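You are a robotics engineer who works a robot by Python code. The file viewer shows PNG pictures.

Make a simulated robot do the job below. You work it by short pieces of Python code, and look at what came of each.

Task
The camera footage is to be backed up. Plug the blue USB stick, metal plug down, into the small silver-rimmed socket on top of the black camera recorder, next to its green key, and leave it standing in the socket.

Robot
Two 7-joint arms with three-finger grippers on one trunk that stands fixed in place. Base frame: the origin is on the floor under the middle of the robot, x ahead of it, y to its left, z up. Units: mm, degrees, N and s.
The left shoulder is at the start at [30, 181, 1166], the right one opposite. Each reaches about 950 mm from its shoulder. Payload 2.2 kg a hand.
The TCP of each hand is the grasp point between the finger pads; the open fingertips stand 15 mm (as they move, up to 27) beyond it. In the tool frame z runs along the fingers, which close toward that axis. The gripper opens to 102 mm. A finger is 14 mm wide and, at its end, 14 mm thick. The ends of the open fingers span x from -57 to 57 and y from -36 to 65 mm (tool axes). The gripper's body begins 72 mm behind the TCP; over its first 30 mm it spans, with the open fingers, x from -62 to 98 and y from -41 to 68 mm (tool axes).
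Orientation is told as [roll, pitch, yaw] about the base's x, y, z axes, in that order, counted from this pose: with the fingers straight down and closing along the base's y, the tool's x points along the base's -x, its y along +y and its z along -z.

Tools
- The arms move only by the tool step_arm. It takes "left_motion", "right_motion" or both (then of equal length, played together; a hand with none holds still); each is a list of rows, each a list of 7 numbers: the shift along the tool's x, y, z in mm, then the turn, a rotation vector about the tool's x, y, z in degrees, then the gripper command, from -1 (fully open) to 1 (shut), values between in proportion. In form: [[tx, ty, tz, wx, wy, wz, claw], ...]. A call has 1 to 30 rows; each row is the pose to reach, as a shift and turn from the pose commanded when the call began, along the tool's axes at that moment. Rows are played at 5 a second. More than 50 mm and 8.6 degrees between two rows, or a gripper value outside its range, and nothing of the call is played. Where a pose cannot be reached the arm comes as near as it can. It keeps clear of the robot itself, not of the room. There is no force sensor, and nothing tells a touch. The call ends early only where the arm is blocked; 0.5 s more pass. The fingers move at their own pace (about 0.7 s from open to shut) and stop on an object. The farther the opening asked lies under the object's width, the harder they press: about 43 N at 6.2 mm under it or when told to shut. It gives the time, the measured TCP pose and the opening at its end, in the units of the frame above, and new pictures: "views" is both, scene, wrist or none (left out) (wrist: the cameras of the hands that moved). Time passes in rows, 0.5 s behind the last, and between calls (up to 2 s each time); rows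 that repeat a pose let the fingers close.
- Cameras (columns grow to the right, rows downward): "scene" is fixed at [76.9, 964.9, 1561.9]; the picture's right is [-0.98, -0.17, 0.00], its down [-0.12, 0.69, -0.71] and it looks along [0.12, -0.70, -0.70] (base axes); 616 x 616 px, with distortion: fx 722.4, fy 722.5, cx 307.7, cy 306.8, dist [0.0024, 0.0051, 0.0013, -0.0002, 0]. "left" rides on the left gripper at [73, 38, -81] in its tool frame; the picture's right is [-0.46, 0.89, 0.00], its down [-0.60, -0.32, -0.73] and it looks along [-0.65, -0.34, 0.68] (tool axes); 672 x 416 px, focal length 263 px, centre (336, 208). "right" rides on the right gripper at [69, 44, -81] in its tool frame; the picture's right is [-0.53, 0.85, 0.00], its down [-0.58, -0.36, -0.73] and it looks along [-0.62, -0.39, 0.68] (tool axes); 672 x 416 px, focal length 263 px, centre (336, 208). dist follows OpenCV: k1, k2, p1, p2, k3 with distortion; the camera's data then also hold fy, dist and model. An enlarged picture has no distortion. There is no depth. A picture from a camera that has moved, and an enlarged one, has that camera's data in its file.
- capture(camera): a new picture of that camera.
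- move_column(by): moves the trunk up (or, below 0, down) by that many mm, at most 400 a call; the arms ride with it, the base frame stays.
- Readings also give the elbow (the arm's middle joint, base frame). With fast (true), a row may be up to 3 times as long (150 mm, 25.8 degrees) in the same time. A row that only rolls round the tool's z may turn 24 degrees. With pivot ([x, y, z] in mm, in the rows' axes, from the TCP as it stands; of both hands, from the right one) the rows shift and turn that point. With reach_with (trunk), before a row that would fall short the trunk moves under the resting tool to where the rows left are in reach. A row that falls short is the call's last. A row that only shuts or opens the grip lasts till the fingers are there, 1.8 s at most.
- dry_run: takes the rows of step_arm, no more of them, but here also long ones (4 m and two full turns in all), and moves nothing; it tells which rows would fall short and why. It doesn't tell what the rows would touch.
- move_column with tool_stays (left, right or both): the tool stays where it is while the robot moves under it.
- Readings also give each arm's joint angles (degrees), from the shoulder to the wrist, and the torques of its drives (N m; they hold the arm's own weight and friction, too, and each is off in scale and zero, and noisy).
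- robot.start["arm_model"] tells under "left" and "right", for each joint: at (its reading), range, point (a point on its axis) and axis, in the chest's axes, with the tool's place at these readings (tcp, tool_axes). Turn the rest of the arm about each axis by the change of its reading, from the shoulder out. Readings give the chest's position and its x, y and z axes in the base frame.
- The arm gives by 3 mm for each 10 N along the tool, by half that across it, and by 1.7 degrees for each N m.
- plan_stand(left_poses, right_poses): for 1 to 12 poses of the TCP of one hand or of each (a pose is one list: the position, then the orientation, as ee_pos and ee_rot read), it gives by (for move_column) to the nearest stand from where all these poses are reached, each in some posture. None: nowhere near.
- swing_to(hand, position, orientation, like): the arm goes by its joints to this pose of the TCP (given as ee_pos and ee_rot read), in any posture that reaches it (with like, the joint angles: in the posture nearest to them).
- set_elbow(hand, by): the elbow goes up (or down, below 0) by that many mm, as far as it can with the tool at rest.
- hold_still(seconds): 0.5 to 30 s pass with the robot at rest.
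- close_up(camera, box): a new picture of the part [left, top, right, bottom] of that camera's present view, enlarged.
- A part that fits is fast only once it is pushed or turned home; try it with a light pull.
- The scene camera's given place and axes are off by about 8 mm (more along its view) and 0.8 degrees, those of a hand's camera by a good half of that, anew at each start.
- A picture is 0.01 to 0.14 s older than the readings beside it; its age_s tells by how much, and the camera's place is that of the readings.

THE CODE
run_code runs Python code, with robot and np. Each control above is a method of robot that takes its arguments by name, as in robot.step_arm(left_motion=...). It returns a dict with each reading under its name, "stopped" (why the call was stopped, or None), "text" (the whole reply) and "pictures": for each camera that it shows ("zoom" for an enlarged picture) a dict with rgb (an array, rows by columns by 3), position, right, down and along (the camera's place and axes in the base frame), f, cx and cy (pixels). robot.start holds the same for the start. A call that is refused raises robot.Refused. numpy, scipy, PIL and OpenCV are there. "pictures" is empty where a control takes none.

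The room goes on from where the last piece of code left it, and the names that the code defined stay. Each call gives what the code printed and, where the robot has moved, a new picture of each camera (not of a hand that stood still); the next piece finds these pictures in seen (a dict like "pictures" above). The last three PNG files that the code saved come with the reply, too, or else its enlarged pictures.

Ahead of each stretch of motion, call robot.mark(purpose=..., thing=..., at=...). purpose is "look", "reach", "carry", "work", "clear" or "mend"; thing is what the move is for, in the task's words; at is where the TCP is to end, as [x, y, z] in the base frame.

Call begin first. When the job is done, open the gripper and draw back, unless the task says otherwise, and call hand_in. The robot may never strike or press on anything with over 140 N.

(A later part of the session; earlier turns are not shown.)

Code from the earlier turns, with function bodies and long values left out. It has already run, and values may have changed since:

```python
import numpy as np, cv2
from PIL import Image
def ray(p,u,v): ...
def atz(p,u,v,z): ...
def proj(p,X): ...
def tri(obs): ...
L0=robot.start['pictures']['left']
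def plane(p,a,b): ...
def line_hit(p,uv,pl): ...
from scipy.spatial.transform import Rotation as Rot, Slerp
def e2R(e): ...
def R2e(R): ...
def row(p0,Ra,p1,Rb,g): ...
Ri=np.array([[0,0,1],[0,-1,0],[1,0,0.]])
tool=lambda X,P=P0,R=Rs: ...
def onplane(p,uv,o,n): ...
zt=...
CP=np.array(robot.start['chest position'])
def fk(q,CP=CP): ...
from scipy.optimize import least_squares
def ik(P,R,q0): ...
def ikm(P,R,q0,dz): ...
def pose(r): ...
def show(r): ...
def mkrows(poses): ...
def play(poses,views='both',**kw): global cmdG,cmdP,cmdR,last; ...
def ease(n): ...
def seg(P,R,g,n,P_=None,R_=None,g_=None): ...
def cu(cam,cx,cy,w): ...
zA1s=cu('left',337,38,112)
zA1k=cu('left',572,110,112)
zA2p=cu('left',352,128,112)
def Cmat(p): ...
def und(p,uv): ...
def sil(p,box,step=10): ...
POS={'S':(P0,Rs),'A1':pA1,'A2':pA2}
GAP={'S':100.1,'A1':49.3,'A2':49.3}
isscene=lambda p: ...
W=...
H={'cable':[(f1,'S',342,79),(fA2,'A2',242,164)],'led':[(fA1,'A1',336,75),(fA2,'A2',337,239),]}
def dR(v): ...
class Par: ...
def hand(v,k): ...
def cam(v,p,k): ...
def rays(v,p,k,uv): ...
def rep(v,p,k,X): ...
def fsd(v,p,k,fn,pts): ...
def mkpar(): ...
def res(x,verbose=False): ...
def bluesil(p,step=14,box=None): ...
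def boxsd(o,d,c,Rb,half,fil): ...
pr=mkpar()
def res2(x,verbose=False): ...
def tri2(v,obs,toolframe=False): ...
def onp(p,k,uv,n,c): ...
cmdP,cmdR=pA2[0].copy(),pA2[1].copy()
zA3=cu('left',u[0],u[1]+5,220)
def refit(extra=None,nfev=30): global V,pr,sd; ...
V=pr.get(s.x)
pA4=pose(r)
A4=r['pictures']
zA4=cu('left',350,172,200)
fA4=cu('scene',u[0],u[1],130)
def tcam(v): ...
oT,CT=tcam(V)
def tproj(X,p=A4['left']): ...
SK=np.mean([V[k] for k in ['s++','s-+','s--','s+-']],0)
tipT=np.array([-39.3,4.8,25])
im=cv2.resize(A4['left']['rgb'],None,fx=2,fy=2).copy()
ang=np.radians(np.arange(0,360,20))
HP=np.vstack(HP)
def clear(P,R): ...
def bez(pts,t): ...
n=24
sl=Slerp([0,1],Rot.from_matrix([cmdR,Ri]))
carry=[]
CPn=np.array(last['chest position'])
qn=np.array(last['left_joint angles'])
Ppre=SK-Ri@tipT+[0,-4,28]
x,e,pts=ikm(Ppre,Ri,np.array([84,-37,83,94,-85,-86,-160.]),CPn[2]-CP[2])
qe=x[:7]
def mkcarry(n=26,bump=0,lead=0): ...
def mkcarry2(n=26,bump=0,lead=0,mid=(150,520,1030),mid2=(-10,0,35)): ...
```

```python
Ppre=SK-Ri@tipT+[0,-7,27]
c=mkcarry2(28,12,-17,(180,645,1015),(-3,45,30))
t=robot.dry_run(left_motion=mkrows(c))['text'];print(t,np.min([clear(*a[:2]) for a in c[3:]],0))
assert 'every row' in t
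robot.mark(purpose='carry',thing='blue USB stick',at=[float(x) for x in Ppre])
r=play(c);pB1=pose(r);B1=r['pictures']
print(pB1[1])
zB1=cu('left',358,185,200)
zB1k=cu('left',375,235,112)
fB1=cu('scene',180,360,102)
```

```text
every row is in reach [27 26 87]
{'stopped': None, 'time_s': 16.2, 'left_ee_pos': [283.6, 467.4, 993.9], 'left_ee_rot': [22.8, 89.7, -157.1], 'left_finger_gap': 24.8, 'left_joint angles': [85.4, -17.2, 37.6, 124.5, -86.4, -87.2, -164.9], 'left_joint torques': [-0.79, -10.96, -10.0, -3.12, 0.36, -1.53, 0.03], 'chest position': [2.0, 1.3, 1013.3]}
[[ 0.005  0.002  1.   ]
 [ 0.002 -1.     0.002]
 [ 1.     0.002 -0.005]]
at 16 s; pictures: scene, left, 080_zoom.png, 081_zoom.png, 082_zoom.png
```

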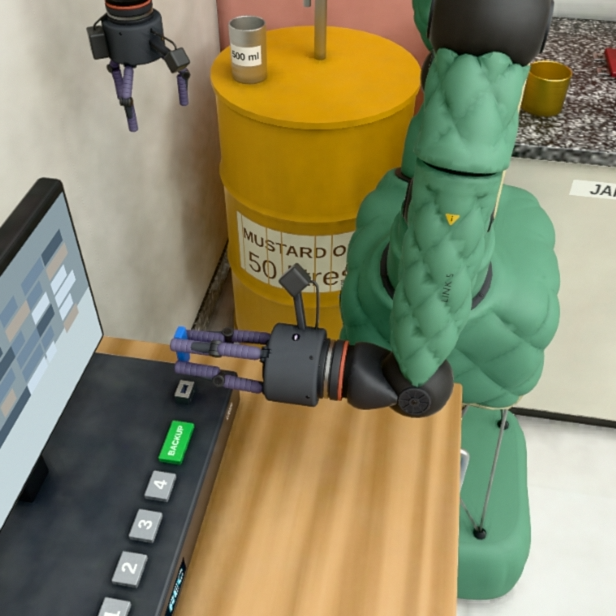

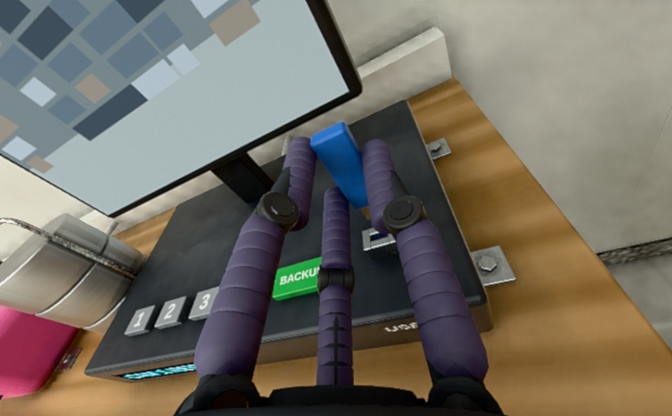

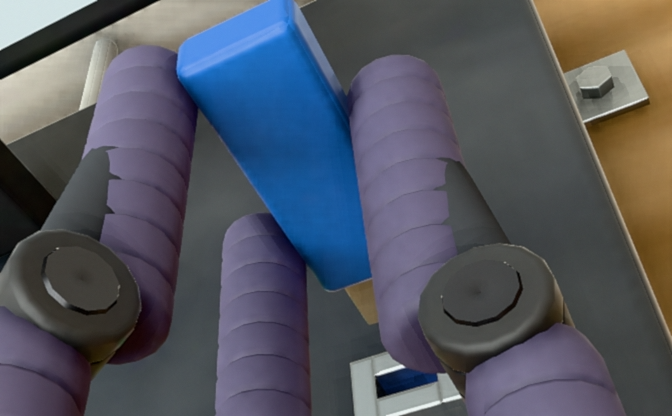

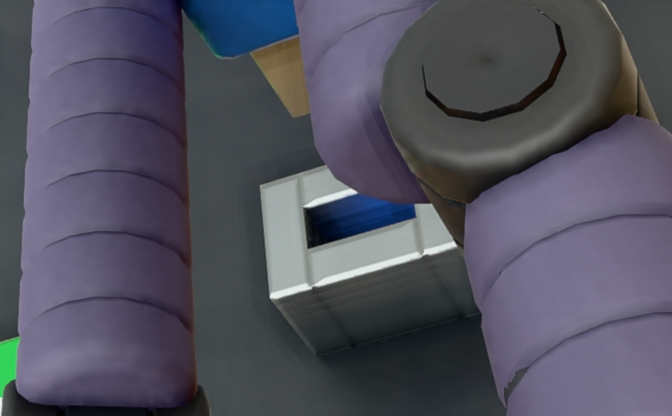

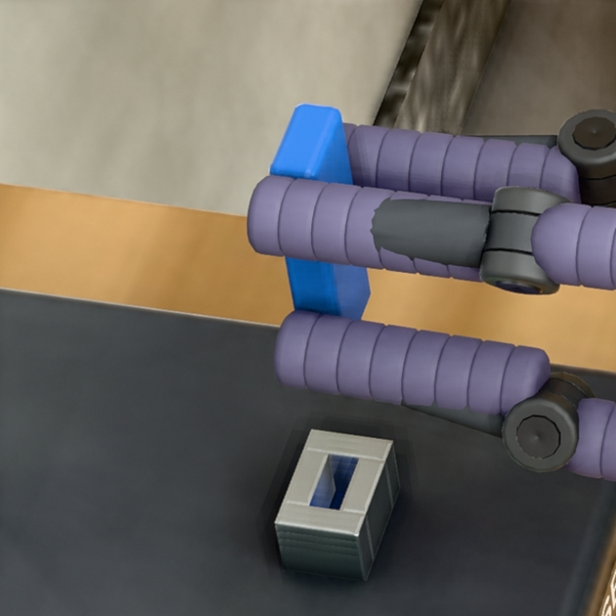

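```python
zB1t=cu('left',338,152,112)
zB1m=cu('left',362,212,112)
def up(p,box,k=4,pts=None):
    l,t,r_,b=box;im=cv2.resize(p['rgb'][t:b,l:r_],None,fx=k,fy=k,interpolation=cv2.INTER_CUBIC)
    if pts is not None:
        for u,v in pts: cv2.circle(im,(int(round((u-l)*k)),int(round((v-t)*k))),2,(255,0,0),-1)
    return im
def grid(im,box,k,step=20):
    l,t,r_,b=box;im=im.copy()
    for u in range((l//step+1)*step,r_,step):
        cv2.line(im,((u-l)*k,0),((u-l)*k,8),(255,255,0),1);cv2.putText(im,str(u),((u-l)*k-12,20),0,.4,(255,255,0))
    for v in range((t//step+1)*step,b,step):
        cv2.line(im,(0,(v-t)*k),(8,(v-t)*k),(255,255,0),1);cv2.putText(im,str(v),(10,(v-t)*k+4),0,.4,(255,255,0))
    return im
b=(230,20,490,370);Image.fromarray(grid(up(zB1k,b,3),b,3)).save('a.png')
b=(250,410,420,590);Image.fromarray(grid(up(fB1,b,5),b,5)).save('b.png')
Image.fromarray(np.vstack([zB1t['rgb'],zB1m['rgb']])).save('c.png')
```

```text
at 16 s; pictures: a.png, b.png, c.png
```

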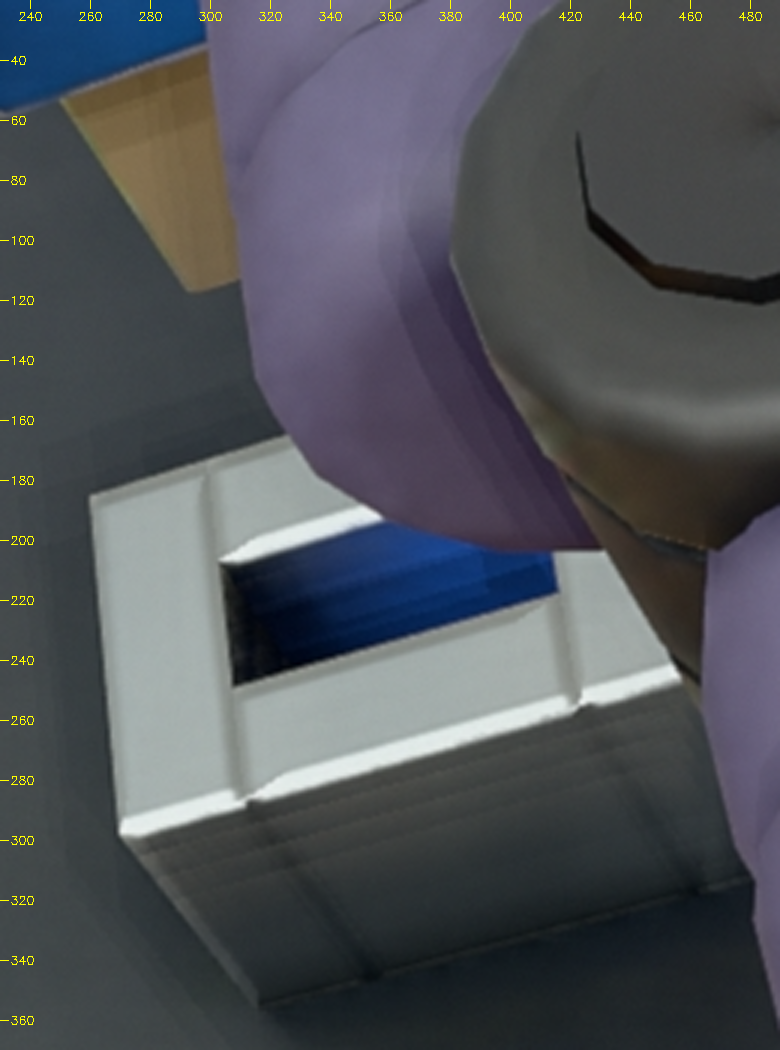

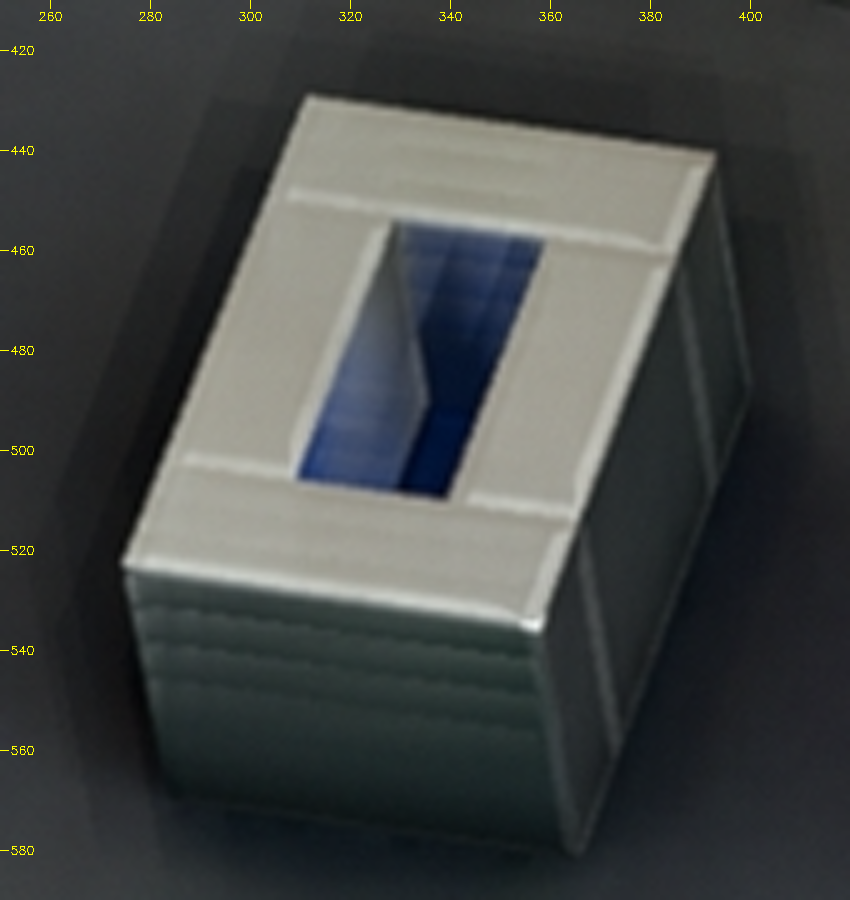

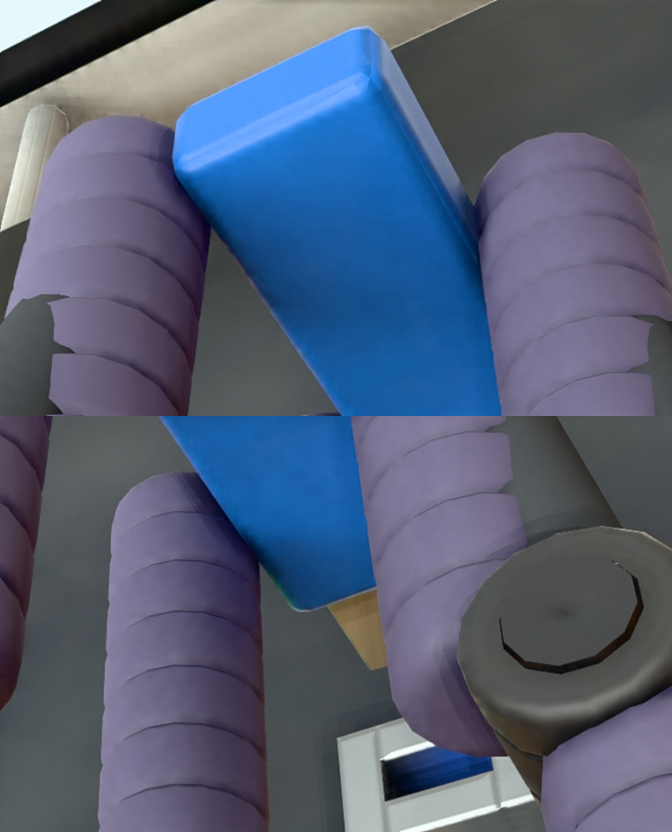

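```python
from scipy.ndimage import map_coordinates, gaussian_filter
def edge(p,a,b,n=6,w=4):
    im=gaussian_filter(p['rgb'].astype(float),(1,1,0));a=np.array(a,float);b=np.array(b,float)
    t=(b-a)/np.linalg.norm(b-a);nn=np.array([-t[1],t[0]]);out=[]
    s=np.linspace(-w,w,8*w+1)
    for k in np.linspace(0,1,n):
        c=a+(b-a)*k;g=0
        for j in(-2,0,2):
            X=c+j*t+s[:,None]*nn-0.5
            val=np.stack([map_coordinates(im[...,ch],[X[:,1],X[:,0]],order=3 if 0 else 1) for ch in range(3)],1)
            g=g+np.linalg.norm(val[np.minimum(np.arange(len(s))+2,len(s)-1)]-val[np.maximum(np.arange(len(s))-2,0)],axis=1)
        out.append(c+s[np.argmax(g)]*nn)
    return np.array(out)
POS['B1']=pB1;GAP['B1']=24.8
hs=[(zB1t,'B1',np.vstack([edge(zB1t,(200,100),(345,31)),edge(zB1t,(388,48),(468,200)),edge(zB1t,(215,235),(338,410)),edge(zB1t,(176,130),(174,155),3),edge(zB1t,(180,181),(204,216),3)])),
    (zB1m,'B1',np.vstack([edge(zB1m,(165,6),(190,48),3),edge(zB1m,(225,100),(284,178),4),edge(zB1m,(312,194),(370,174),4)])),
    (fB1,'B1',np.vstack([edge(fB1,(303,104),(330,107),3),edge(fB1,(294,112),(273,163),4),edge(fB1,(343,122),(351,175),4),edge(fB1,(287,263),(293,303),4),edge(fB1,(367,272),(369,292),3),edge(fB1,(368,303),(363,315),2)]))]
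pe=[(zB1k,'B1',np.vstack([edge(zB1k,(254,58),(290,113),5),edge(zB1k,(297,117),(306,114),2)]))]
Image.fromarray(up(zB1t,(150,0,500,416),2,hs[0][2])).save('a.png');Image.fromarray(up(zB1m,(140,0,420,280),3,hs[1][2])).save('b.png');Image.fromarray(up(fB1,(240,90,400,330),4,hs[2][2])).save('c.png')
# socket features: (kind, sx, sy) kind o=outer top, h=hole, b=outer base
SO=[(zB1k,'B1','o',1,1,259.7,185.3),(zB1k,'B1','o',-1,1,270,299.5),(zB1k,'B1','h',1,1,303,208.5),(zB1k,'B1','h',-1,1,307.5,249),(zB1k,'B1','h',-1,-1,416,217),(zB1k,'B1','b',-1,1,316.5,355.5),
    (fB1,None,'o',1,-1,311.3,428.8),(fB1,None,'o',-1,-1,393.5,440.4),(fB1,None,'o',-1,1,358.3,536.5),(fB1,None,'o',1,1,274.4,523.5),
    (fB1,None,'h',1,-1,328.6,454),(fB1,None,'h',-1,-1,359,458),(fB1,None,'h',-1,1,339.5,510),(fB1,None,'h',1,1,309,505.8),(fB1,None,'b',-1,1,366,581.5),(fB1,None,'b',-1,-1,400.5,488),
    (zA1k,'A1','o',1,1,429,148),(zA1k,'A1','o',-1,1,312,176),(zA1k,'A1','o',-1,-1,272,301),(zA1k,'A1','o',1,-1,381,276),(zA1k,'A1','b',-1,1,266,139),(zA1k,'A1','b',-1,-1,226,262)]
for k in ['s++','s-+','s--','s+-']: W[k]=W[k]
def sockpt(v,kind,sx,sy):
    c=v['so'];d=v['sd']
    loc={'o':[sx*d[0]/2,sy*d[1]/2,0],'h':[sx*d[2]/2,sy*d[3]/2,0],'b':[sx*d[0]/2,sy*d[1]/2,-d[4]]}[kind]
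    return c[:3]+dR([0,0,c[3]])@np.array(loc)
def held(v,k):
    P,R=hand(v,k);return P+R@v['ih'][:3],R@dR(v['ih'][3:])
def extra(pr):
    pr.add('so',[308,470.6,927,0]);pr.add('sd',[16.3,23.1,5.7,13,12.5]);pr.add('ih',[-2.3,4.8,25,0,0,0],[5,5,5,3,3,3]);pr.add('pl',[12,12,4.5],[1,1,.3]);pr.add('tip25',29,3)
def res3(x,verbose=False):
    v=pr.get(x);out=[res2(x)]
    for p,k,kind,sx,sy,u,v_ in SO:
        e=rep(v,p,k,sockpt(v,kind,sx,sy))[0]-[u,v_];out.append(e/1.5)
        if verbose:print(k,kind,sx,sy,e.round(1))
    for p,k,pts in hs:
        o,d=rays(v,p,k,pts);c,Rb=held(v,k);e=boxsd(o,d,c,Rb,v['dim']/2,v['sf'][0]);out.append(e/.12/np.sqrt(max(len(e)/10,1)))
        if verbose:print('held',k,e.round(2))
    for p,k,pts in pe:
        o,d=rays(v,p,k,pts);c,Rb=held(v,k);L=v['pl'][0]
        e=boxsd(o,d,c+Rb@[-(v['dim'][0]+L)/2+3,0,0],Rb,np.array([L+6,v['pl'][1],v['pl'][2]])/2,0.1);out.append(e/.15)
        if verbose:print('plug',k,e.round(2))
    Rb=dR([0,0,v['st'][3]])
    for k,sg in(('p+',-1),('p-',1)):
        out.append((v['st'][:3]+Rb@[-v['dim'][0]/2-v['pl'][0],sg*v['pl'][1]/2,v['pl'][2]/2]-v[k])/.15)
    return np.concatenate(out)
H['led'].append((fA4,'A4',393,257));H['cable'].append((fA4,'A4',274,167))
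x0=refit(extra);x0[pr.n['fil']]=2
s=least_squares(res3,x0,loss='soft_l1',f_scale=1.5,x_scale='jac',max_nfev=25);V=pr.get(s.x)
res3(s.x,True);cov=np.linalg.pinv(s.jac.T@s.jac);sd=pr.get(np.sqrt(np.diag(cov)))
for k in V:print(k,V[k].round(2),sd[k].round(2))
def relpose(v,k):
    c,Rb=held(v,k);tip=c+Rb@[-v['dim'][0]/2-v['pl'][0],0,0]
    return np.r_[tip-v['so'][:3],Rot.from_matrix(Rb@(dR([0,0,v['so'][3]])@Ri).T).as_rotvec(degrees=True)]
def relsd(k):
    J=np.array([(relpose(pr.get(s.x+1e-4*e),k)-relpose(V,k))/1e-4 for e in np.eye(len(s.x))]).T
    return np.sqrt(np.diag(J@cov@J.T))
print('plug tip minus socket, rot',relpose(V,'B1'),relsd('B1'))
```

```text
B1 o 1 1 [0.  0.3]
B1 o -1 1 [ 0.3 -0.9]
B1 h 1 1 [ 0.2 -0.7]
B1 h -1 1 [ 0.5 -0.1]
B1 h -1 -1 [ 0.2 -0. ]
B1 b -1 1 [-1.4  0.9]
None o 1 -1 [-0.2  0.9]
None o -1 -1 [-0.4  0.7]
None o -1 1 [-0.1 -1.4]
None o 1 1 [ 0.3 -0.3]
None h 1 -1 [ 0.8 -0.4]
None h -1 -1 [ 0.3 -0.2]
None h -1 1 [-0.   0.3]
None h 1 1 [0.3 0.2]
None b -1 1 [ 0.1 -0.6]
None b -1 -1 [-0.1 -0.9]
A1 o 1 1 [ 0.7 -1.6]
A1 o -1 1 [1.7 0.1]
A1 o -1 -1 [-0.4  0.1]
A1 o 1 -1 [-0.9 -1.2]
A1 b -1 1 [-2.2  0.1]
A1 b -1 -1 [0. 0.]
held B1 [ 0.01 -0.02 -0.02 -0.01 -0.   -0.04  0.01  0.01 -0.01  0.03  0.03  0.01
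 -0.02 -0.15 -0.19  0.03  0.01  0.02  0.08  0.06  0.04  0.03  0.02  0.  ]
held B1 [ 0.03  0.02  0.01  0.03 -0.01 -0.05 -0.21 -0.02 -0.   -0.03 -0.06]
held B1 [-0.07 -0.07  0.03  0.07 -0.02 -0.03  0.   -0.04  0.05  0.05  0.05 -0.01
  0.02  0.01 -0.   -0.02  0.04 -0.02 -0.02 -0.02]
plug B1 [0.06 0.05 0.07 0.03 0.01 0.05 0.09]
sc [-6.22 -3.13 -0.36  0.74  0.32 -0.17] [1.3  1.28 0.86 0.09 0.1  0.06]
hc [-1.69 -1.21 -1.74  0.35  0.18 -0.2 ] [0.21 0.37 0.36 0.11 0.09 0.07]
dS [-0.08 -0.23  0.27  0.05 -0.    0.05] [0.28 0.33 0.35 0.08 0.08 0.08]
dA1 [ 0.19  0.33 -1.29  0.07  0.03 -0.01] [0.26 0.3  0.41 0.08 0.07 0.06]
dA2 [-0.71  0.02  0.85 -0.06  0.23 -0.02] [0.25 0.24 0.45 0.07 0.1  0.07]
dA3 [ 0.35 -0.52 -0.02 -0.02 -0.12  0.1 ] [0.27 0.32 0.28 0.08 0.11 0.1 ]
dA4 [-0.03  0.27 -0.14 -0.04 -0.    0.  ] [0.26 0.32 0.31 0.08 0.08 0.08]
dB1 [ 0.02  0.03 -0.06 -0.   -0.01 -0.  ] [0.29 0.28 0.29 0.08 0.08 0.08]
fr [6.74] [0.05]
fil [1.4] [0.82]
Roff [8.31] [0.1]
tip100 [15.44] [0.46]
tip49 [26.37] [0.54]
desk [-10.01 347.65 857.88] [0.87 1.25 0.91]
s++ [315.72 482.21 928.03] [0.69 0.71 0.95]
s-+ [299.42 482.42 928.11] [0.64 0.72 0.96]
s-- [299.75 459.31 928.05] [0.64 0.79 0.95]
s+- [315.91 459.21 928.12] [0.69 0.78 0.95]
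p+ [113.07 551.55 865.22] [0.31 0.38 0.58]
p- [101.66 549.51 865.21] [0.32 0.39 0.59]
lab1 [255.59 487.26 905.84] [1.88 2.38 1.82]
lab2 [256.81 456.59 904.88] [1.27 1.85 1.36]
recb [258.73 423.95 861.58] [0.71 1.12 1.17]
cable [  35.07   21.34 -121.36] [0.52 0.39 0.73]
led [  43.44   -0.83 -104.07] [1.32 0.38 1.91]
de [347.63 857.95   2.19] [0.79 0.76 2.7 ]
re [421.45 911.56   1.96] [1.04 0.92 5.  ]
st [100.85 586.79 862.92 100.18] [0.28 0.32 0.57 0.14]
dim [50.11 18.    8.65] [0.25 0.11 0.2 ]
sf [2.13] [0.27]
so [307.6  471.   928.22   0.16] [0.36 0.26 0.41 0.3 ]
sd [16.08 23.01  5.83 12.87 13.6 ] [0.15 0.17 0.2  0.18 0.22]
ih [-4.42  3.7  21.51 -0.35  0.13 -0.06] [0.23 0.12 0.36 0.67 0.19 0.15]
pl [11.84 11.79  4.69] [0.22 0.23 0.25]
tip25 [29.] [3.]
plug tip minus socket, rot [-2.57  -7.35  24.214 -0.175  0.133 -0.414] [0.157 0.133 0.276 0.163 0.174 0.714]
at 16 s; pictures: a.png, b.png, c.png
```

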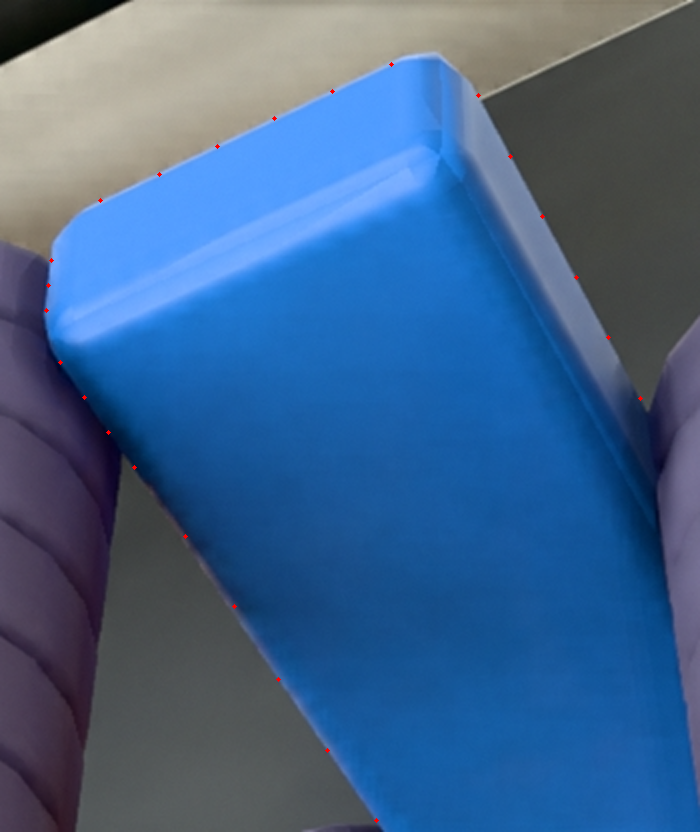

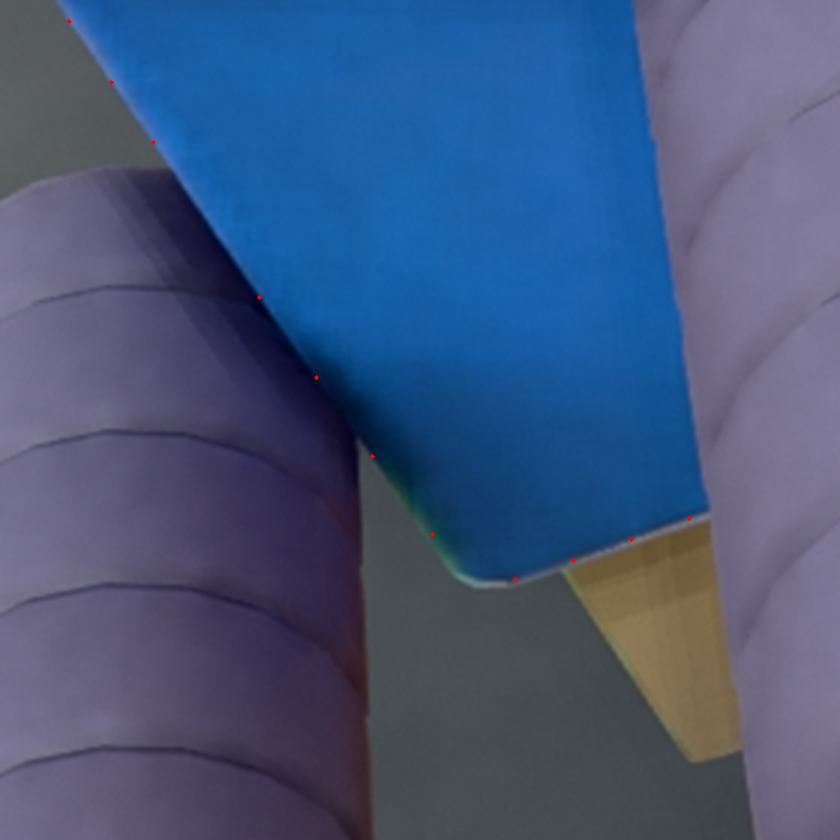

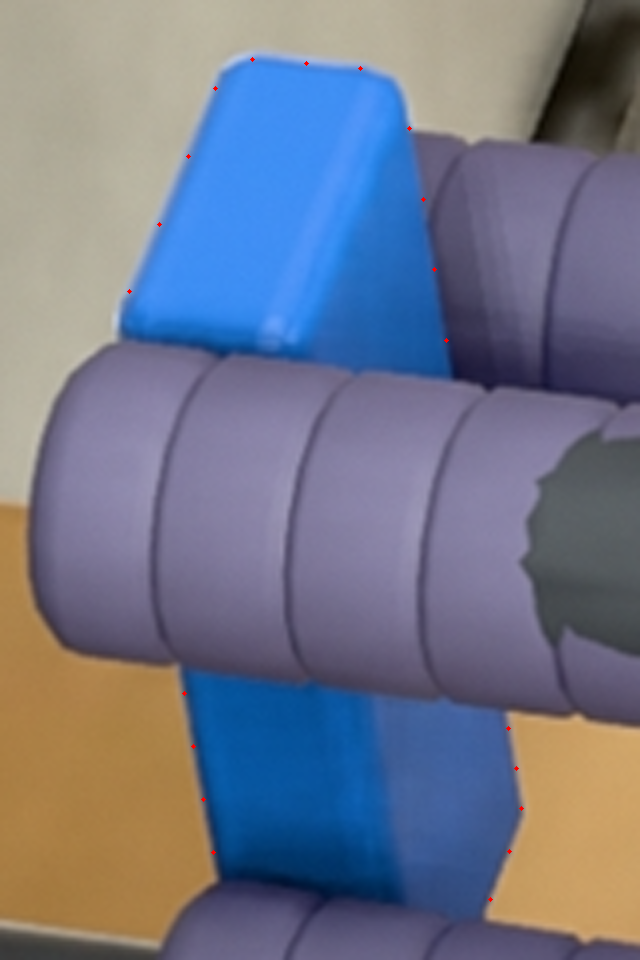

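```python
rel=relpose(V,'B1')
Pn=cmdP+np.array([-rel[0],-rel[1],3.0-rel[2]])
Rn=dR([-rel[3]*.7,-rel[4]*.7,-rel[5]*.5])@cmdR
tipT=V['ih'][:3]+[-36.9,0,0]
Pn+=cmdR@tipT-Rn@tipT
ps=seg(Pn,Rn,1.0,6)
ps=[(np.r_[cmdP[:2]+(Pn[:2]-cmdP[:2])*min(1,(i+1)/4),p[2]],R,g) for i,(p,R,g) in enumerate(ps)]
robot.mark(purpose='carry',thing='blue USB stick',at=[float(x) for x in Pn])
r=play(ps);pB2=pose(r);B2=r['pictures'];POS['B2']=pB2;GAP['B2']=24.8;V['dB2']=V['dB1'].copy()
print('by readings',relpose(V,'B2'))
zB2t=cu('left',338,152,112)
zB2k=cu('left',365,222,112)
fB2=cu('scene',184,378,102)
```

```text
{'stopped': None, 'time_s': 17.8, 'left_ee_pos': [286.1, 474.1, 972.0], 'left_ee_rot': [23.6, 89.7, -156.6], 'left_finger_gap': 24.8, 'left_joint angles': [85.0, -13.8, 39.4, 121.8, -85.9, -87.2, -167.6], 'left_joint torques': [-0.28, -11.47, -9.79, -3.37, 0.38, -1.58, -0.05], 'chest position': [2.1, 1.6, 1012.9]}
by readings [-0.089 -0.764  2.315 -0.178  0.132 -0.714]
at 18 s; pictures: scene, left, 087_zoom.png, 088_zoom.png, 089_zoom.png
```

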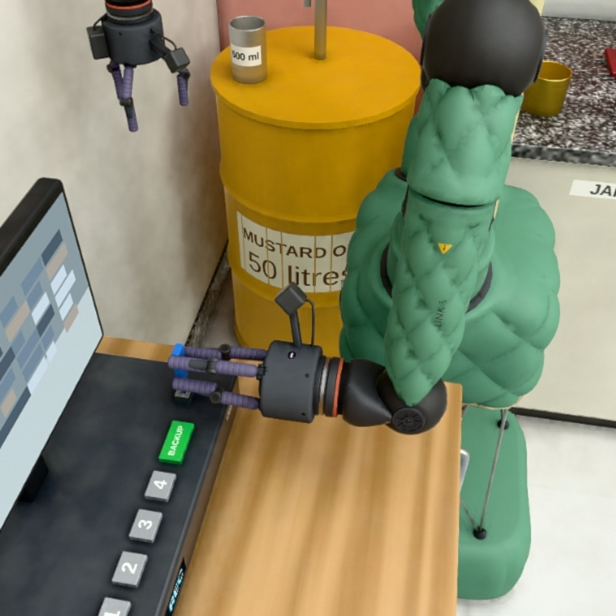

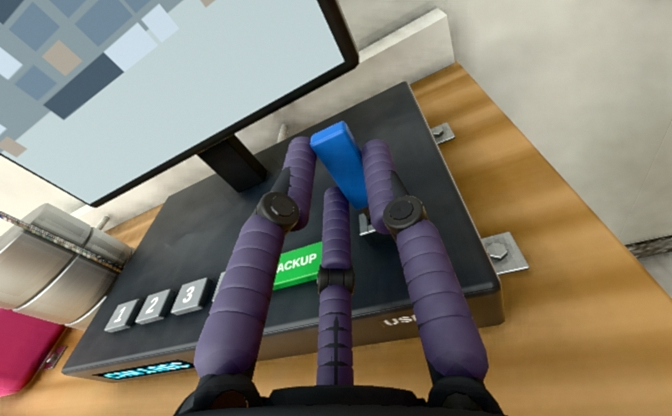

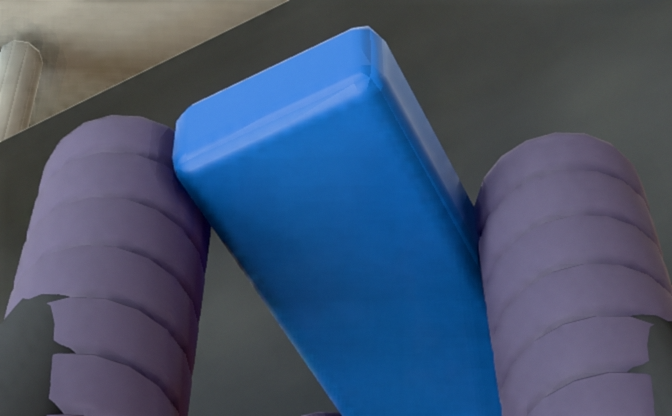

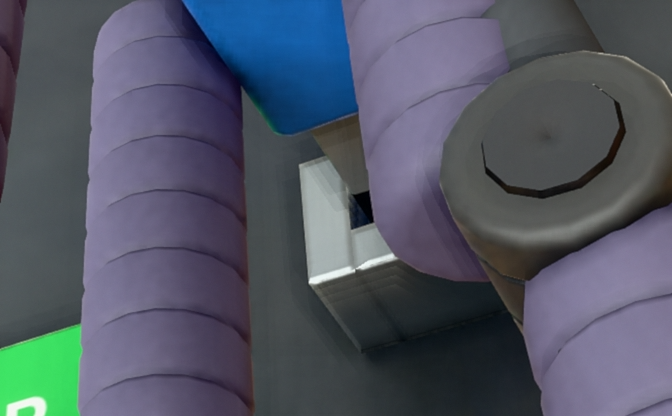

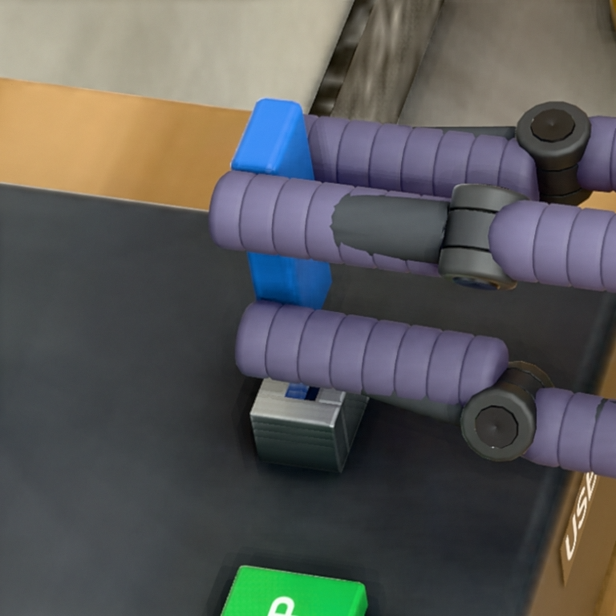

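```python
b=(280,100,420,370);Image.fromarray(grid(up(zB2k,b,4),b,4)).save('a.png')
def corner(e1,e2):
    def ln(P):
        c=P.mean(0);d=np.linalg.svd(P-c)[2][0];return c,d
    c1,d1=ln(e1);c2,d2=ln(e2);t=np.linalg.solve(np.c_[d1,-d2],c2-c1);return c1+t[0]*d1
eL=edge(zB2k,(301,172),(308,272),8);eT=edge(zB2k,(305,163),(322,157),4,3)
hL=edge(zB2k,(349,203),(351,223),4,3);hB=edge(zB2k,(356,227),(370,223),4,3)
print(corner(eL,eT),corner(hL,hB))
for kind,sx,sy in [('o',1,1),('o',-1,1),('h',-1,1),('b',-1,1)]: print(kind,sx,sy,rep(V,zB2k,'B2',sockpt(V,kind,sx,sy)))
hs2=(fB2,'B2',np.vstack([edge(fB2,(265,98),(292,101),3),edge(fB2,(255,107),(234,158),4),edge(fB2,(305,117),(313,170),4),edge(fB2,(249,258),(255,294),4),edge(fB2,(330,268),(331,282),3),edge(fB2,(330,295),(325,306),2)]))
Image.fromarray(up(fB2,(200,80,370,320),4,hs2[2])).save('c.png')
```

```text
[299.022 164.577] [350.586 230.451]
o 1 1 [[298.905 188.049]]
o -1 1 [[309.155 308.017]]
h -1 1 [[351.203 253.789]]
b -1 1 [[359.781 375.649]]
at 18 s; pictures: a.png, c.png
```

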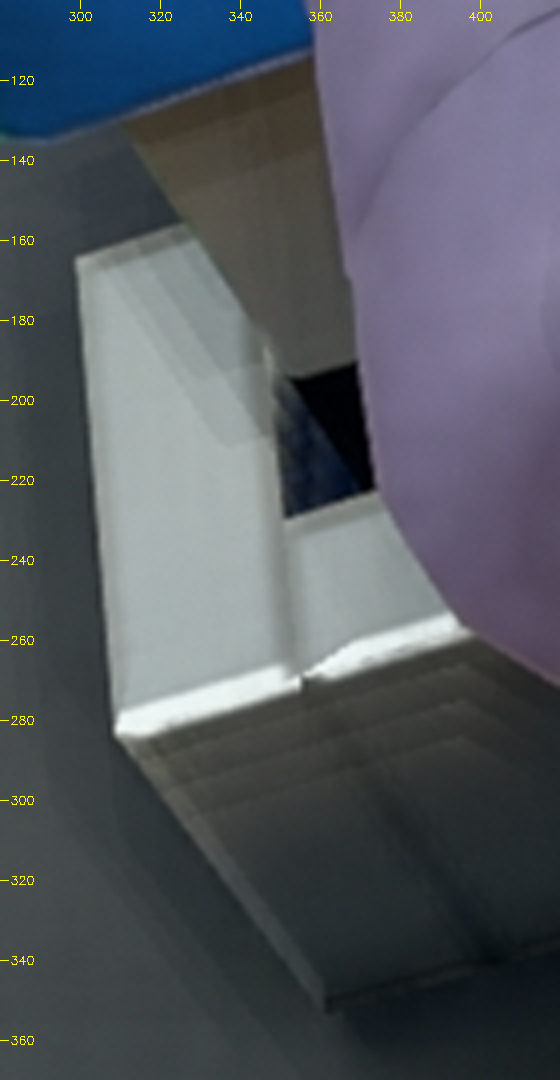

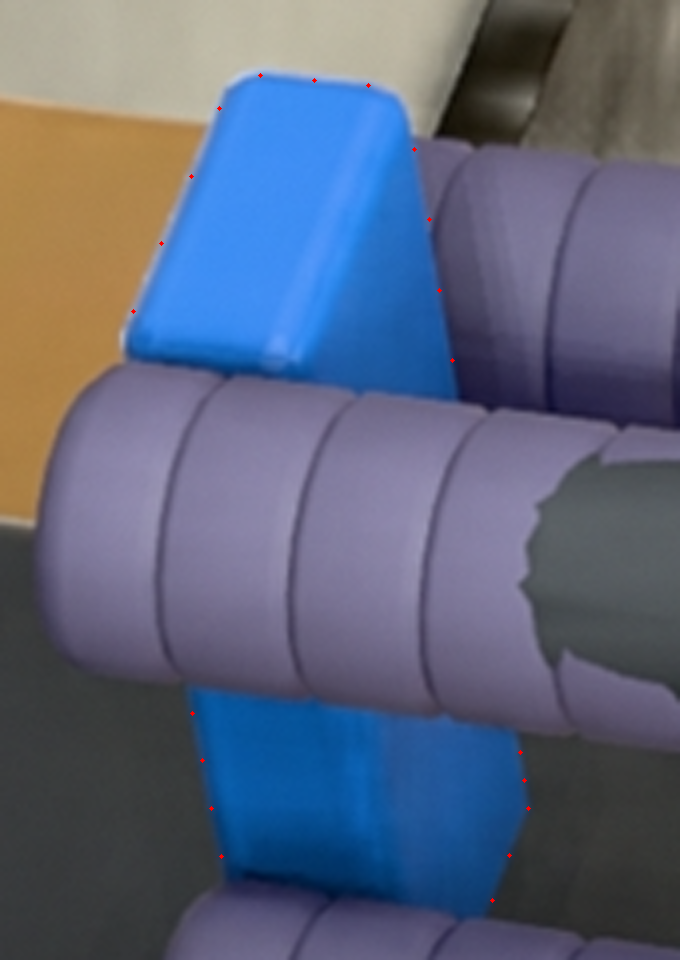

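```python
for nm,p,k in [('B1k',zB1k,'B1'),('B1t',zB1t,'B1'),('B1m',zB1m,'B1'),('B2k',zB2k,'B2'),('B2t',zB2t,'B2'),('B2',B2['left'],'B2'),('A4',zA4,'A4'),('A2',zA2p,'A2'),('S',L0,'S')]:
    P,R=POS[k];c,Rb=held(V,k)
    print(nm,R.T@(p['position']-P),Rot.from_matrix(R.T@Cmat(p)).as_euler('xyz',degrees=True),p['f'],p['cx'],p['cy'],'plug corner',rep(V,p,k,c+Rb@[-36.9,-5.9,-2.35]))
p,k,pts=hs2;o,d=rays(V,p,k,pts);c,Rb=held(V,k);print(boxsd(o,d,c,Rb,V['dim']/2,V['sf'][0]).round(2))
print(last['text'])
zB2k2=cu('left',365,222,112);print({a:b for a,b in zB2k2.items() if a!='rgb'});print({a:b for a,b in zB2k.items() if a!='rgb'})
```

```text
B1k [ 70.925  36.199 -83.407] [-46.971   0.168 117.676] 1561.3 104.2 47.5 plug corner [[292.797 118.289]]
B1t [ 70.925  36.199 -83.407] [-46.971   0.168 117.676] 1561.3 324.1 540.8 plug corner [[512.697 611.589]]
B1m [ 70.925  36.199 -83.407] [-46.971   0.168 117.676] 1561.3 181.5 184.2 plug corner [[370.097 254.989]]
B2k [ 73.732  37.938 -81.224] [-46.989  -0.123 117.668] 1561.3 163.7 124.8 plug corner [[353.726 233.345]]
B2t [ 73.732  37.938 -81.224] [-46.989  -0.123 117.668] 1561.3 324.1 540.8 plug corner [[514.126 649.345]]
B2 [ 73.732  37.938 -81.224] [-46.989  -0.123 117.668] 262.7 336.0 208.0 plug corner [[367.973 226.263]]
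A4 [ 72.59   37.943 -80.466] [-46.906   0.042 117.754] 881.4 289.0 328.8 plug corner [[393.54  390.718]]
A2 [ 71.838  38.242 -80.601] [-46.977  -0.003 117.833] 1561.3 240.9 683.4 plug corner [[422.77  786.714]]
S [ 72.14  37.86 -80.24] [-47.005  -0.002 117.664] 262.7 336.0 208.0 plug corner [[366.839 225.872]]
[ 1.34  1.06  1.17  1.33  1.23  1.26  1.21 -0.52 -0.44 -0.5  -0.47  0.53
  0.49  0.49  0.46 -0.44 -0.47 -0.51 -1.14 -1.11]
time_s: 17.8
left_ee_pos: [286.1, 474.1, 972.0]
left_ee_rot: [23.6, 89.7, -156.6]
left_finger_gap: 24.8
left_joint angles: [85.0, -13.8, 39.4, 121.8, -85.9, -87.2, -167.6]
left_joint torques: [-0.28, -11.47, -9.79, -3.37, 0.38, -1.58, -0.05]
left_elbow: [37.6, 363.4, 1303.6]
right_ee_pos: [494.7, 18.3, 1027.9]
right_ee_rot: [-0.1, 0.1, 0.0]
right_finger_gap: 99.4
right_joint angles: [-30.3, 20.8, 18.8, 79.4, -18.1, 72.3, 37.5]
right_joint torques: [-6.24, -15.26, -13.78, -8.04, -0.06, 0.14, -0.08]
right_elbow: [216.2, -177.1, 1327.8]
left joints allow a turn about the tool's z of: [10.0, -340.0]
trunk travel left (down, up): [-100.0, 440.0]
chest position: [2.1, 1.6, 1012.9]
chest axes: [[1.0, 0.0, -0.0019], [0.0, 1.0, -0.0015], [0.0019, 0.0015, 1.0]]
{'position': array([ 205.1,  436.6, 1046.2]), 'right': array([-0.003, -0.887, -0.463]), 'down': array([-0.733,  0.317, -0.602]), 'along': array([ 0.68 ,  0.337, -0.651]), 'f': 1561.3, 'cx': 163.7, 'cy': 124.8, 'age_s': 0.065}
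{'position': array([ 205.1,  436.6, 1046.2]), 'right': array([-0.003, -0.887, -0.463]), 'down': array([-0.733,  0.317, -0.602]), 'along': array([ 0.68 ,  0.337, -0.651]), 'f': 1561.3, 'cx': 163.7, 'cy': 124.8, 'age_s': 0.065}
at 18 s; pictures: 091_zoom.png
```

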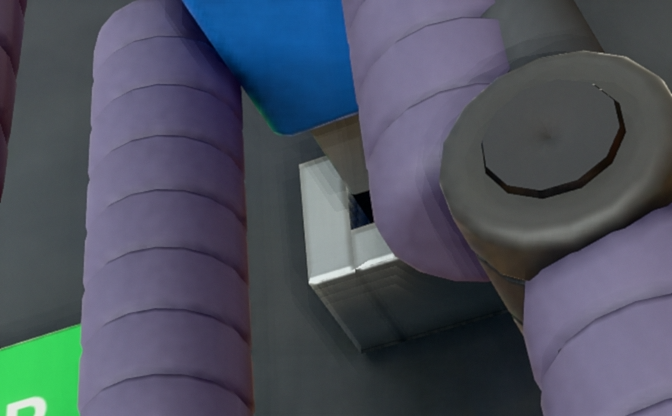

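```python
oN=np.array([72.7,38.1,-81.]);CN=Rot.from_euler('xyz',[-47.0,0,117.7],degrees=True).as_matrix()
PIC={'S':L0,'A1':zA1s,'A2':zA2p,'A3':zA3,'A4':zA4,'B1':zB1k,'B2':zB2k}
def cam(v,p,k):
    if isscene(p):
        C=Cmat(p);return np.array(p['position'],float)+C@v['sc'][:3],C@dR(v['sc'][3:])
    P,R=hand(v,k);return P+R@(oN+CN@v['hc'][:3]),R@CN@dR(v['hc'][3:])
def respic(v):
    out=[]
    for k,p in PIC.items():
        P,R=hand(v,k);out+=[(P+R@oN-p['position'])/0.9,Rot.from_matrix(R@CN@Cmat(p).T).as_rotvec(degrees=True)/0.15]
    return np.concatenate(out)
hs.append(hs2)
SO+=[(zB2k,'B2','o',1,1,299,164.6),(zB2k,'B2','o',-1,1,309,284.5),(zB2k,'B2','h',-1,1,350.8,230.2),(zB2k,'B2','b',-1,1,362,353)]
def res4(x): return np.r_[res3(x),respic(pr.get(x))]
def extra2(pr):
    extra(pr)
    for k in POS:
        i=pr.n['d'+k];pr.sig[i]=[.8,.8,.8,.15,.15,.15]
x0=refit(extra2)
s=least_squares(res4,x0,loss='soft_l1',f_scale=2,x_scale='jac',max_nfev=30);V=pr.get(s.x)
res3(s.x,True);cov=np.linalg.pinv(s.jac.T@s.jac);sd=pr.get(np.sqrt(np.diag(cov)))
for k in V:print(k,V[k].round(2),sd[k].round(2))
print(s.cost,s.nfev)
for k in('B1','B2'):print(k,'plug tip minus socket, rot',relpose(V,k),relsd(k))
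```

```text
B1 o 1 1 [0.1 0. ]
B1 o -1 1 [ 0.1 -0.9]
B1 h 1 1 [ 0.1 -0.8]
B1 h -1 1 [ 0.3 -0.1]
B1 h -1 -1 [ 0.5 -0. ]
B1 b -1 1 [-1.1  1.1]
None o 1 -1 [-0.1  1. ]
None o -1 -1 [-0.4  0.8]
None o -1 1 [-0.2 -1.5]
None o 1 1 [ 0.3 -0.3]
None h 1 -1 [ 0.9 -0.4]
None h -1 -1 [ 0.3 -0.2]
None h -1 1 [-0.1  0.4]
None h 1 1 [0.2 0.3]
None b -1 1 [ 0.2 -0.5]
None b -1 -1 [ 0.1 -0.7]
A1 o 1 1 [ 1.  -1.2]
A1 o -1 1 [1.8 0.6]
A1 o -1 -1 [-0.3  0.3]
A1 o 1 -1 [-0.7 -1.1]
A1 b -1 1 [-2.2  0.2]
A1 b -1 -1 [ 0.1 -0.2]
B2 o 1 1 [0.1 0.5]
B2 o -1 1 [ 0.5 -0.3]
B2 h -1 1 [ 0.6 -0.2]
B2 b -1 1 [-1.3  0.2]
held B1 [ 0.   -0.03 -0.03 -0.01 -0.01 -0.04 -0.01 -0.   -0.03  0.01  0.01 -0.01
 -0.03 -0.16 -0.19  0.02  0.01  0.02  0.08  0.06  0.04  0.02  0.01 -0.01]
held B1 [ 0.03  0.02  0.01  0.03 -0.01 -0.05 -0.21 -0.02 -0.01 -0.04 -0.07]
held B1 [-0.05 -0.05  0.05  0.06 -0.05 -0.06 -0.03 -0.05  0.03  0.04  0.04 -0.02
  0.01  0.   -0.01 -0.04  0.02 -0.04 -0.03 -0.02]
held B2 [-0.06 -0.06  0.05  0.07  0.02  0.06  0.01 -0.02  0.09  0.02  0.04  0.04
  0.01  0.02 -0.02  0.04  0.    0.05 -0.04 -0.01]
plug B1 [0.06 0.05 0.07 0.03 0.02 0.05 0.09]
sc [-4.82 -3.79 -1.36  0.76  0.2  -0.14] [1.51 1.37 1.22 0.1  0.11 0.07]
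hc [-1.24 -0.62 -1.5   0.24  0.09 -0.17] [0.22 0.42 0.41 0.11 0.09 0.07]
dS [ 0.08 -0.56  0.38  0.05 -0.03  0.06] [0.49 0.55 0.57 0.09 0.1  0.1 ]
dA1 [ 0.08 -0.12 -1.18  0.01  0.04 -0.01] [0.38 0.39 0.43 0.08 0.08 0.07]
dA2 [-0.3  -0.33  0.39 -0.02  0.02 -0.02] [0.32 0.35 0.44 0.08 0.08 0.08]
dA3 [-0.28 -0.22  0.3   0.01 -0.05  0.05] [0.35 0.39 0.47 0.09 0.09 0.1 ]
dA4 [-0.08  0.4  -0.52  0.01 -0.04 -0.03] [0.42 0.49 0.58 0.1  0.1  0.11]
dB1 [-1.02  0.51 -0.94 -0.02 -0.05 -0.12] [0.43 0.41 0.44 0.1  0.09 0.11]
dB2 [-0.26  0.1   0.34 -0.01  0.01  0.04] [0.43 0.4  0.45 0.1  0.09 0.1 ]
fr [6.74] [0.05]
fil [2.96] [0.81]
Roff [8.2] [0.1]
tip100 [15.12] [0.49]
tip49 [27.01] [0.55]
desk [ -9.71 346.94 858.68] [0.87 1.24 0.92]
s++ [316.69 481.36 928.12] [0.75 0.76 1.01]
s-+ [300.36 481.57 928.2 ] [0.7  0.77 1.01]
s-- [300.71 458.38 928.13] [0.71 0.84 1.01]
s+- [316.9  458.28 928.21] [0.75 0.83 1.01]
p+ [113.61 551.01 865.67] [0.37 0.43 0.7 ]
p- [102.18 548.97 865.66] [0.38 0.44 0.7 ]
lab1 [256.06 486.97 906.73] [1.57 1.97 1.56]
lab2 [257.24 456.38 905.88] [1.26 1.81 1.34]
recb [259.42 423.52 862.46] [0.73 1.11 1.14]
cable [  35.15   21.62 -122.76] [0.52 0.4  0.77]
led [  42.42   -0.88 -103.7 ] [1.36 0.38 1.94]
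de [346.8  858.72   1.83] [0.82 0.78 2.84]
re [420.91 912.06   0.97] [1.11 1.02 5.06]
st [101.38 586.28 863.35 100.15] [0.35 0.38 0.68 0.15]
dim [50.11 18.01  8.72] [0.25 0.1  0.17]
sf [2.16] [0.25]
so [308.56 470.12 928.35   0.18] [0.45 0.38 0.52 0.27]
sd [16.11 23.04  5.85 12.93 13.68] [0.13 0.16 0.18 0.17 0.18]
ih [-3.33  5.14 23.42 -0.22  0.16  0.04] [0.25 0.13 0.48 0.54 0.16 0.14]
pl [11.86 11.82  4.73] [0.22 0.22 0.24]
tip25 [29.] [3.]
70.78386983486024 30
B1 plug tip minus socket, rot [-2.607 -7.428 24.277 -0.101  0.065 -0.416] [0.147 0.13  0.281 0.168 0.162 0.582]
B2 plug tip minus socket, rot [ 0.596 -1.181  3.64  -0.093  0.125 -0.551] [0.137 0.134 0.261 0.17  0.159 0.583]
at 18 s; pictures: none, as the robot has not moved
```

```python
rel=relpose(V,'B2')
Pn=cmdP+np.array([-rel[0],-rel[1],-2.3])
Rn=dR([0,0,0.25])@cmdR
tipT=V['ih'][:3]+[-36.9,0,0];Pn+=cmdR@tipT-Rn@tipT
r=play([(np.r_[Pn[:2],cmdP[2]-1.0],Rn,1.0),(Pn,Rn,1.0)])
def snap(k):
    global zk,zt,fs
    POS[k]=pose(last);GAP[k]=last['left_finger_gap'];V['d'+k]=V['dB2'].copy()
    zt=cu('left',338,152,112);zk=cu('left',365,222,112);fs=cu('scene',184,378,102);PIC[k]=zk
    SN[k]=(zt,zk,fs)
    print('by readings',relpose(V,k))
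SN={}
snap('B3')
```

```text
{'stopped': None, 'time_s': 18.5, 'left_ee_pos': [284.4, 477.2, 970.0], 'left_ee_rot': [24.3, 89.7, -155.3], 'left_finger_gap': 24.8, 'left_joint angles': [85.2, -13.5, 39.7, 121.7, -85.6, -87.1, -167.9], 'left_joint torques': [-0.44, -12.12, -9.65, -2.87, 0.4, -1.45, -0.04], 'chest position': [2.1, 1.5, 1012.9]}
by readings [-1.049  2.162  1.641 -0.097  0.123  0.049]
at 19 s; pictures: scene, 093_zoom.png, 094_zoom.png, 095_zoom.png
```

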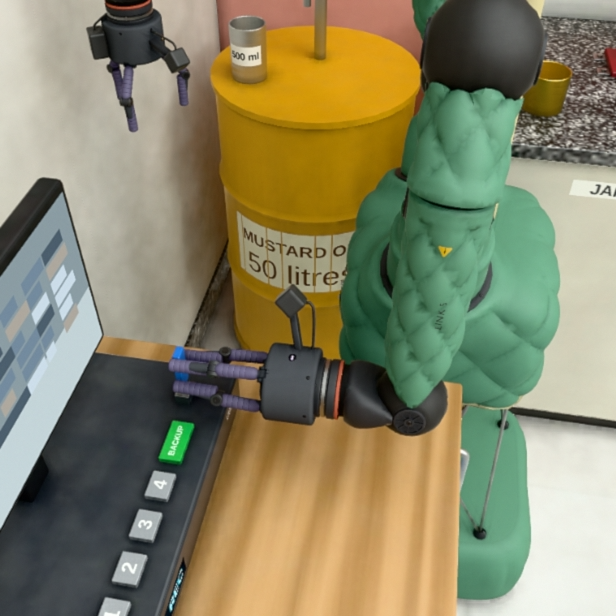

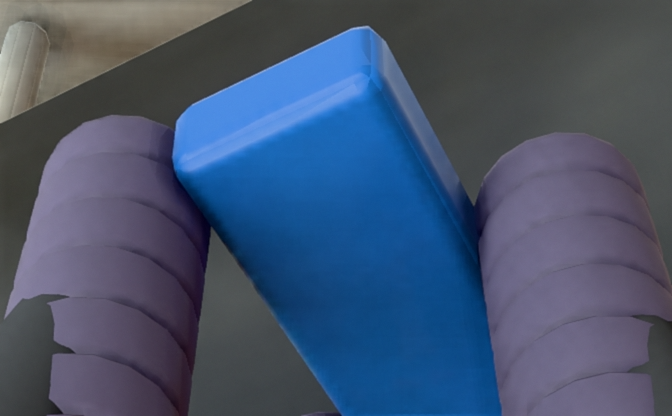

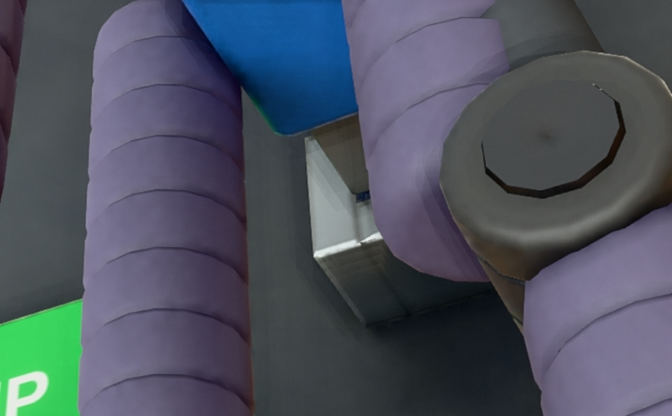

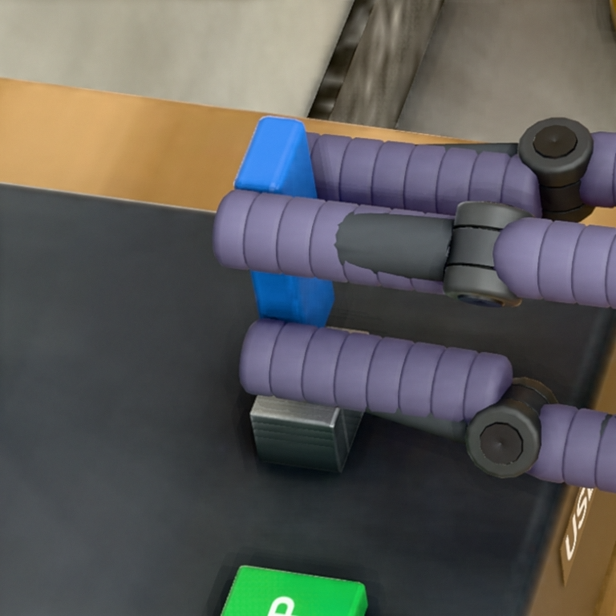

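```python
def sedges(fs,du,dv):
    o=np.array([du,dv])
    L=[((265,98),(292,101),3),((255,107),(234,158),4),((305,117),(313,170),4),((249,258),(255,294),4),((330,268),(331,282),3),((330,295),(325,306),2)]
    return np.vstack([edge(fs,np.array(a)+o,np.array(b)+o,n) for a,b,n in L])
def local(k,so,pts,hp=None):
    zt,zk,fs=SN[k]
    def f(x):
        v=dict(V);v['d'+k]=x[:6];v['ih']=V['ih']+x[6:]
        out=[x[:6]/[1,1,1,.15,.15,.15],x[6:]/([.01]*6 if hp is None else [2,1,1,2,2,2])]
        for kind,sx,sy,u,v_ in so: out.append((rep(v,zk,k,sockpt(v,kind,sx,sy))[0]-[u,v_])/1.0)
        c,Rb=held(v,k)
        for p,q in [(fs,pts)]+(hp or []):
            o,d=rays(v,p,k,q);out.append(boxsd(o,d,c,Rb,v['dim']/2,v['sf'][0])/.15)
        P,R=hand(v,k);out+=[(P+R@oN-zk['position'])/1,Rot.from_matrix(R@CN@Cmat(zk).T).as_rotvec(degrees=True)/0.15]
        return np.concatenate(out)
    s_=least_squares(f,np.zeros(12),loss='soft_l1',f_scale=2);V['d'+k]=s_.x[:6];v=dict(V);v['ih']=V['ih']+s_.x[6:]
    print('res',s_.fun[12:].round(1));print('d',s_.x.round(2));print(k,'tip-socket',relpose(v,k));return relpose(v,k)
b=(280,100,420,370);Image.fromarray(grid(up(zk,b,4),b,4)).save('a.png')
pts=sedges(fs,3,19);Image.fromarray(up(fs,(200,90,370,340),4,pts)).save('c.png')
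rel=local('B3',[('o',1,1,304.5,138),('o',-1,1,314,259),('h',-1,1,356,204),('b',-1,1,367,328)],pts)
```

```text
res [ 0.1  0.6  0.3 -1.4  1.  -0.6 -1.3  0.7  0.1 -0.4 -0.4  0.5  0.1  0.4
  0.3 -0.   0.4  0.2  0.   0.1 -0.1 -0.1  0.   0.2 -0.  -0.1  0.5  0.5
  1.2 -1.2  1.  -0.1 -0.2 -0.3]
d [ 0.6  -1.4  -0.29 -0.01  0.06 -0.05 -0.   -0.   -0.   -0.   -0.   -0.  ]
B3 tip-socket [-0.236  0.625  0.983 -0.09   0.169 -0.041]
at 19 s; pictures: a.png, c.png
```

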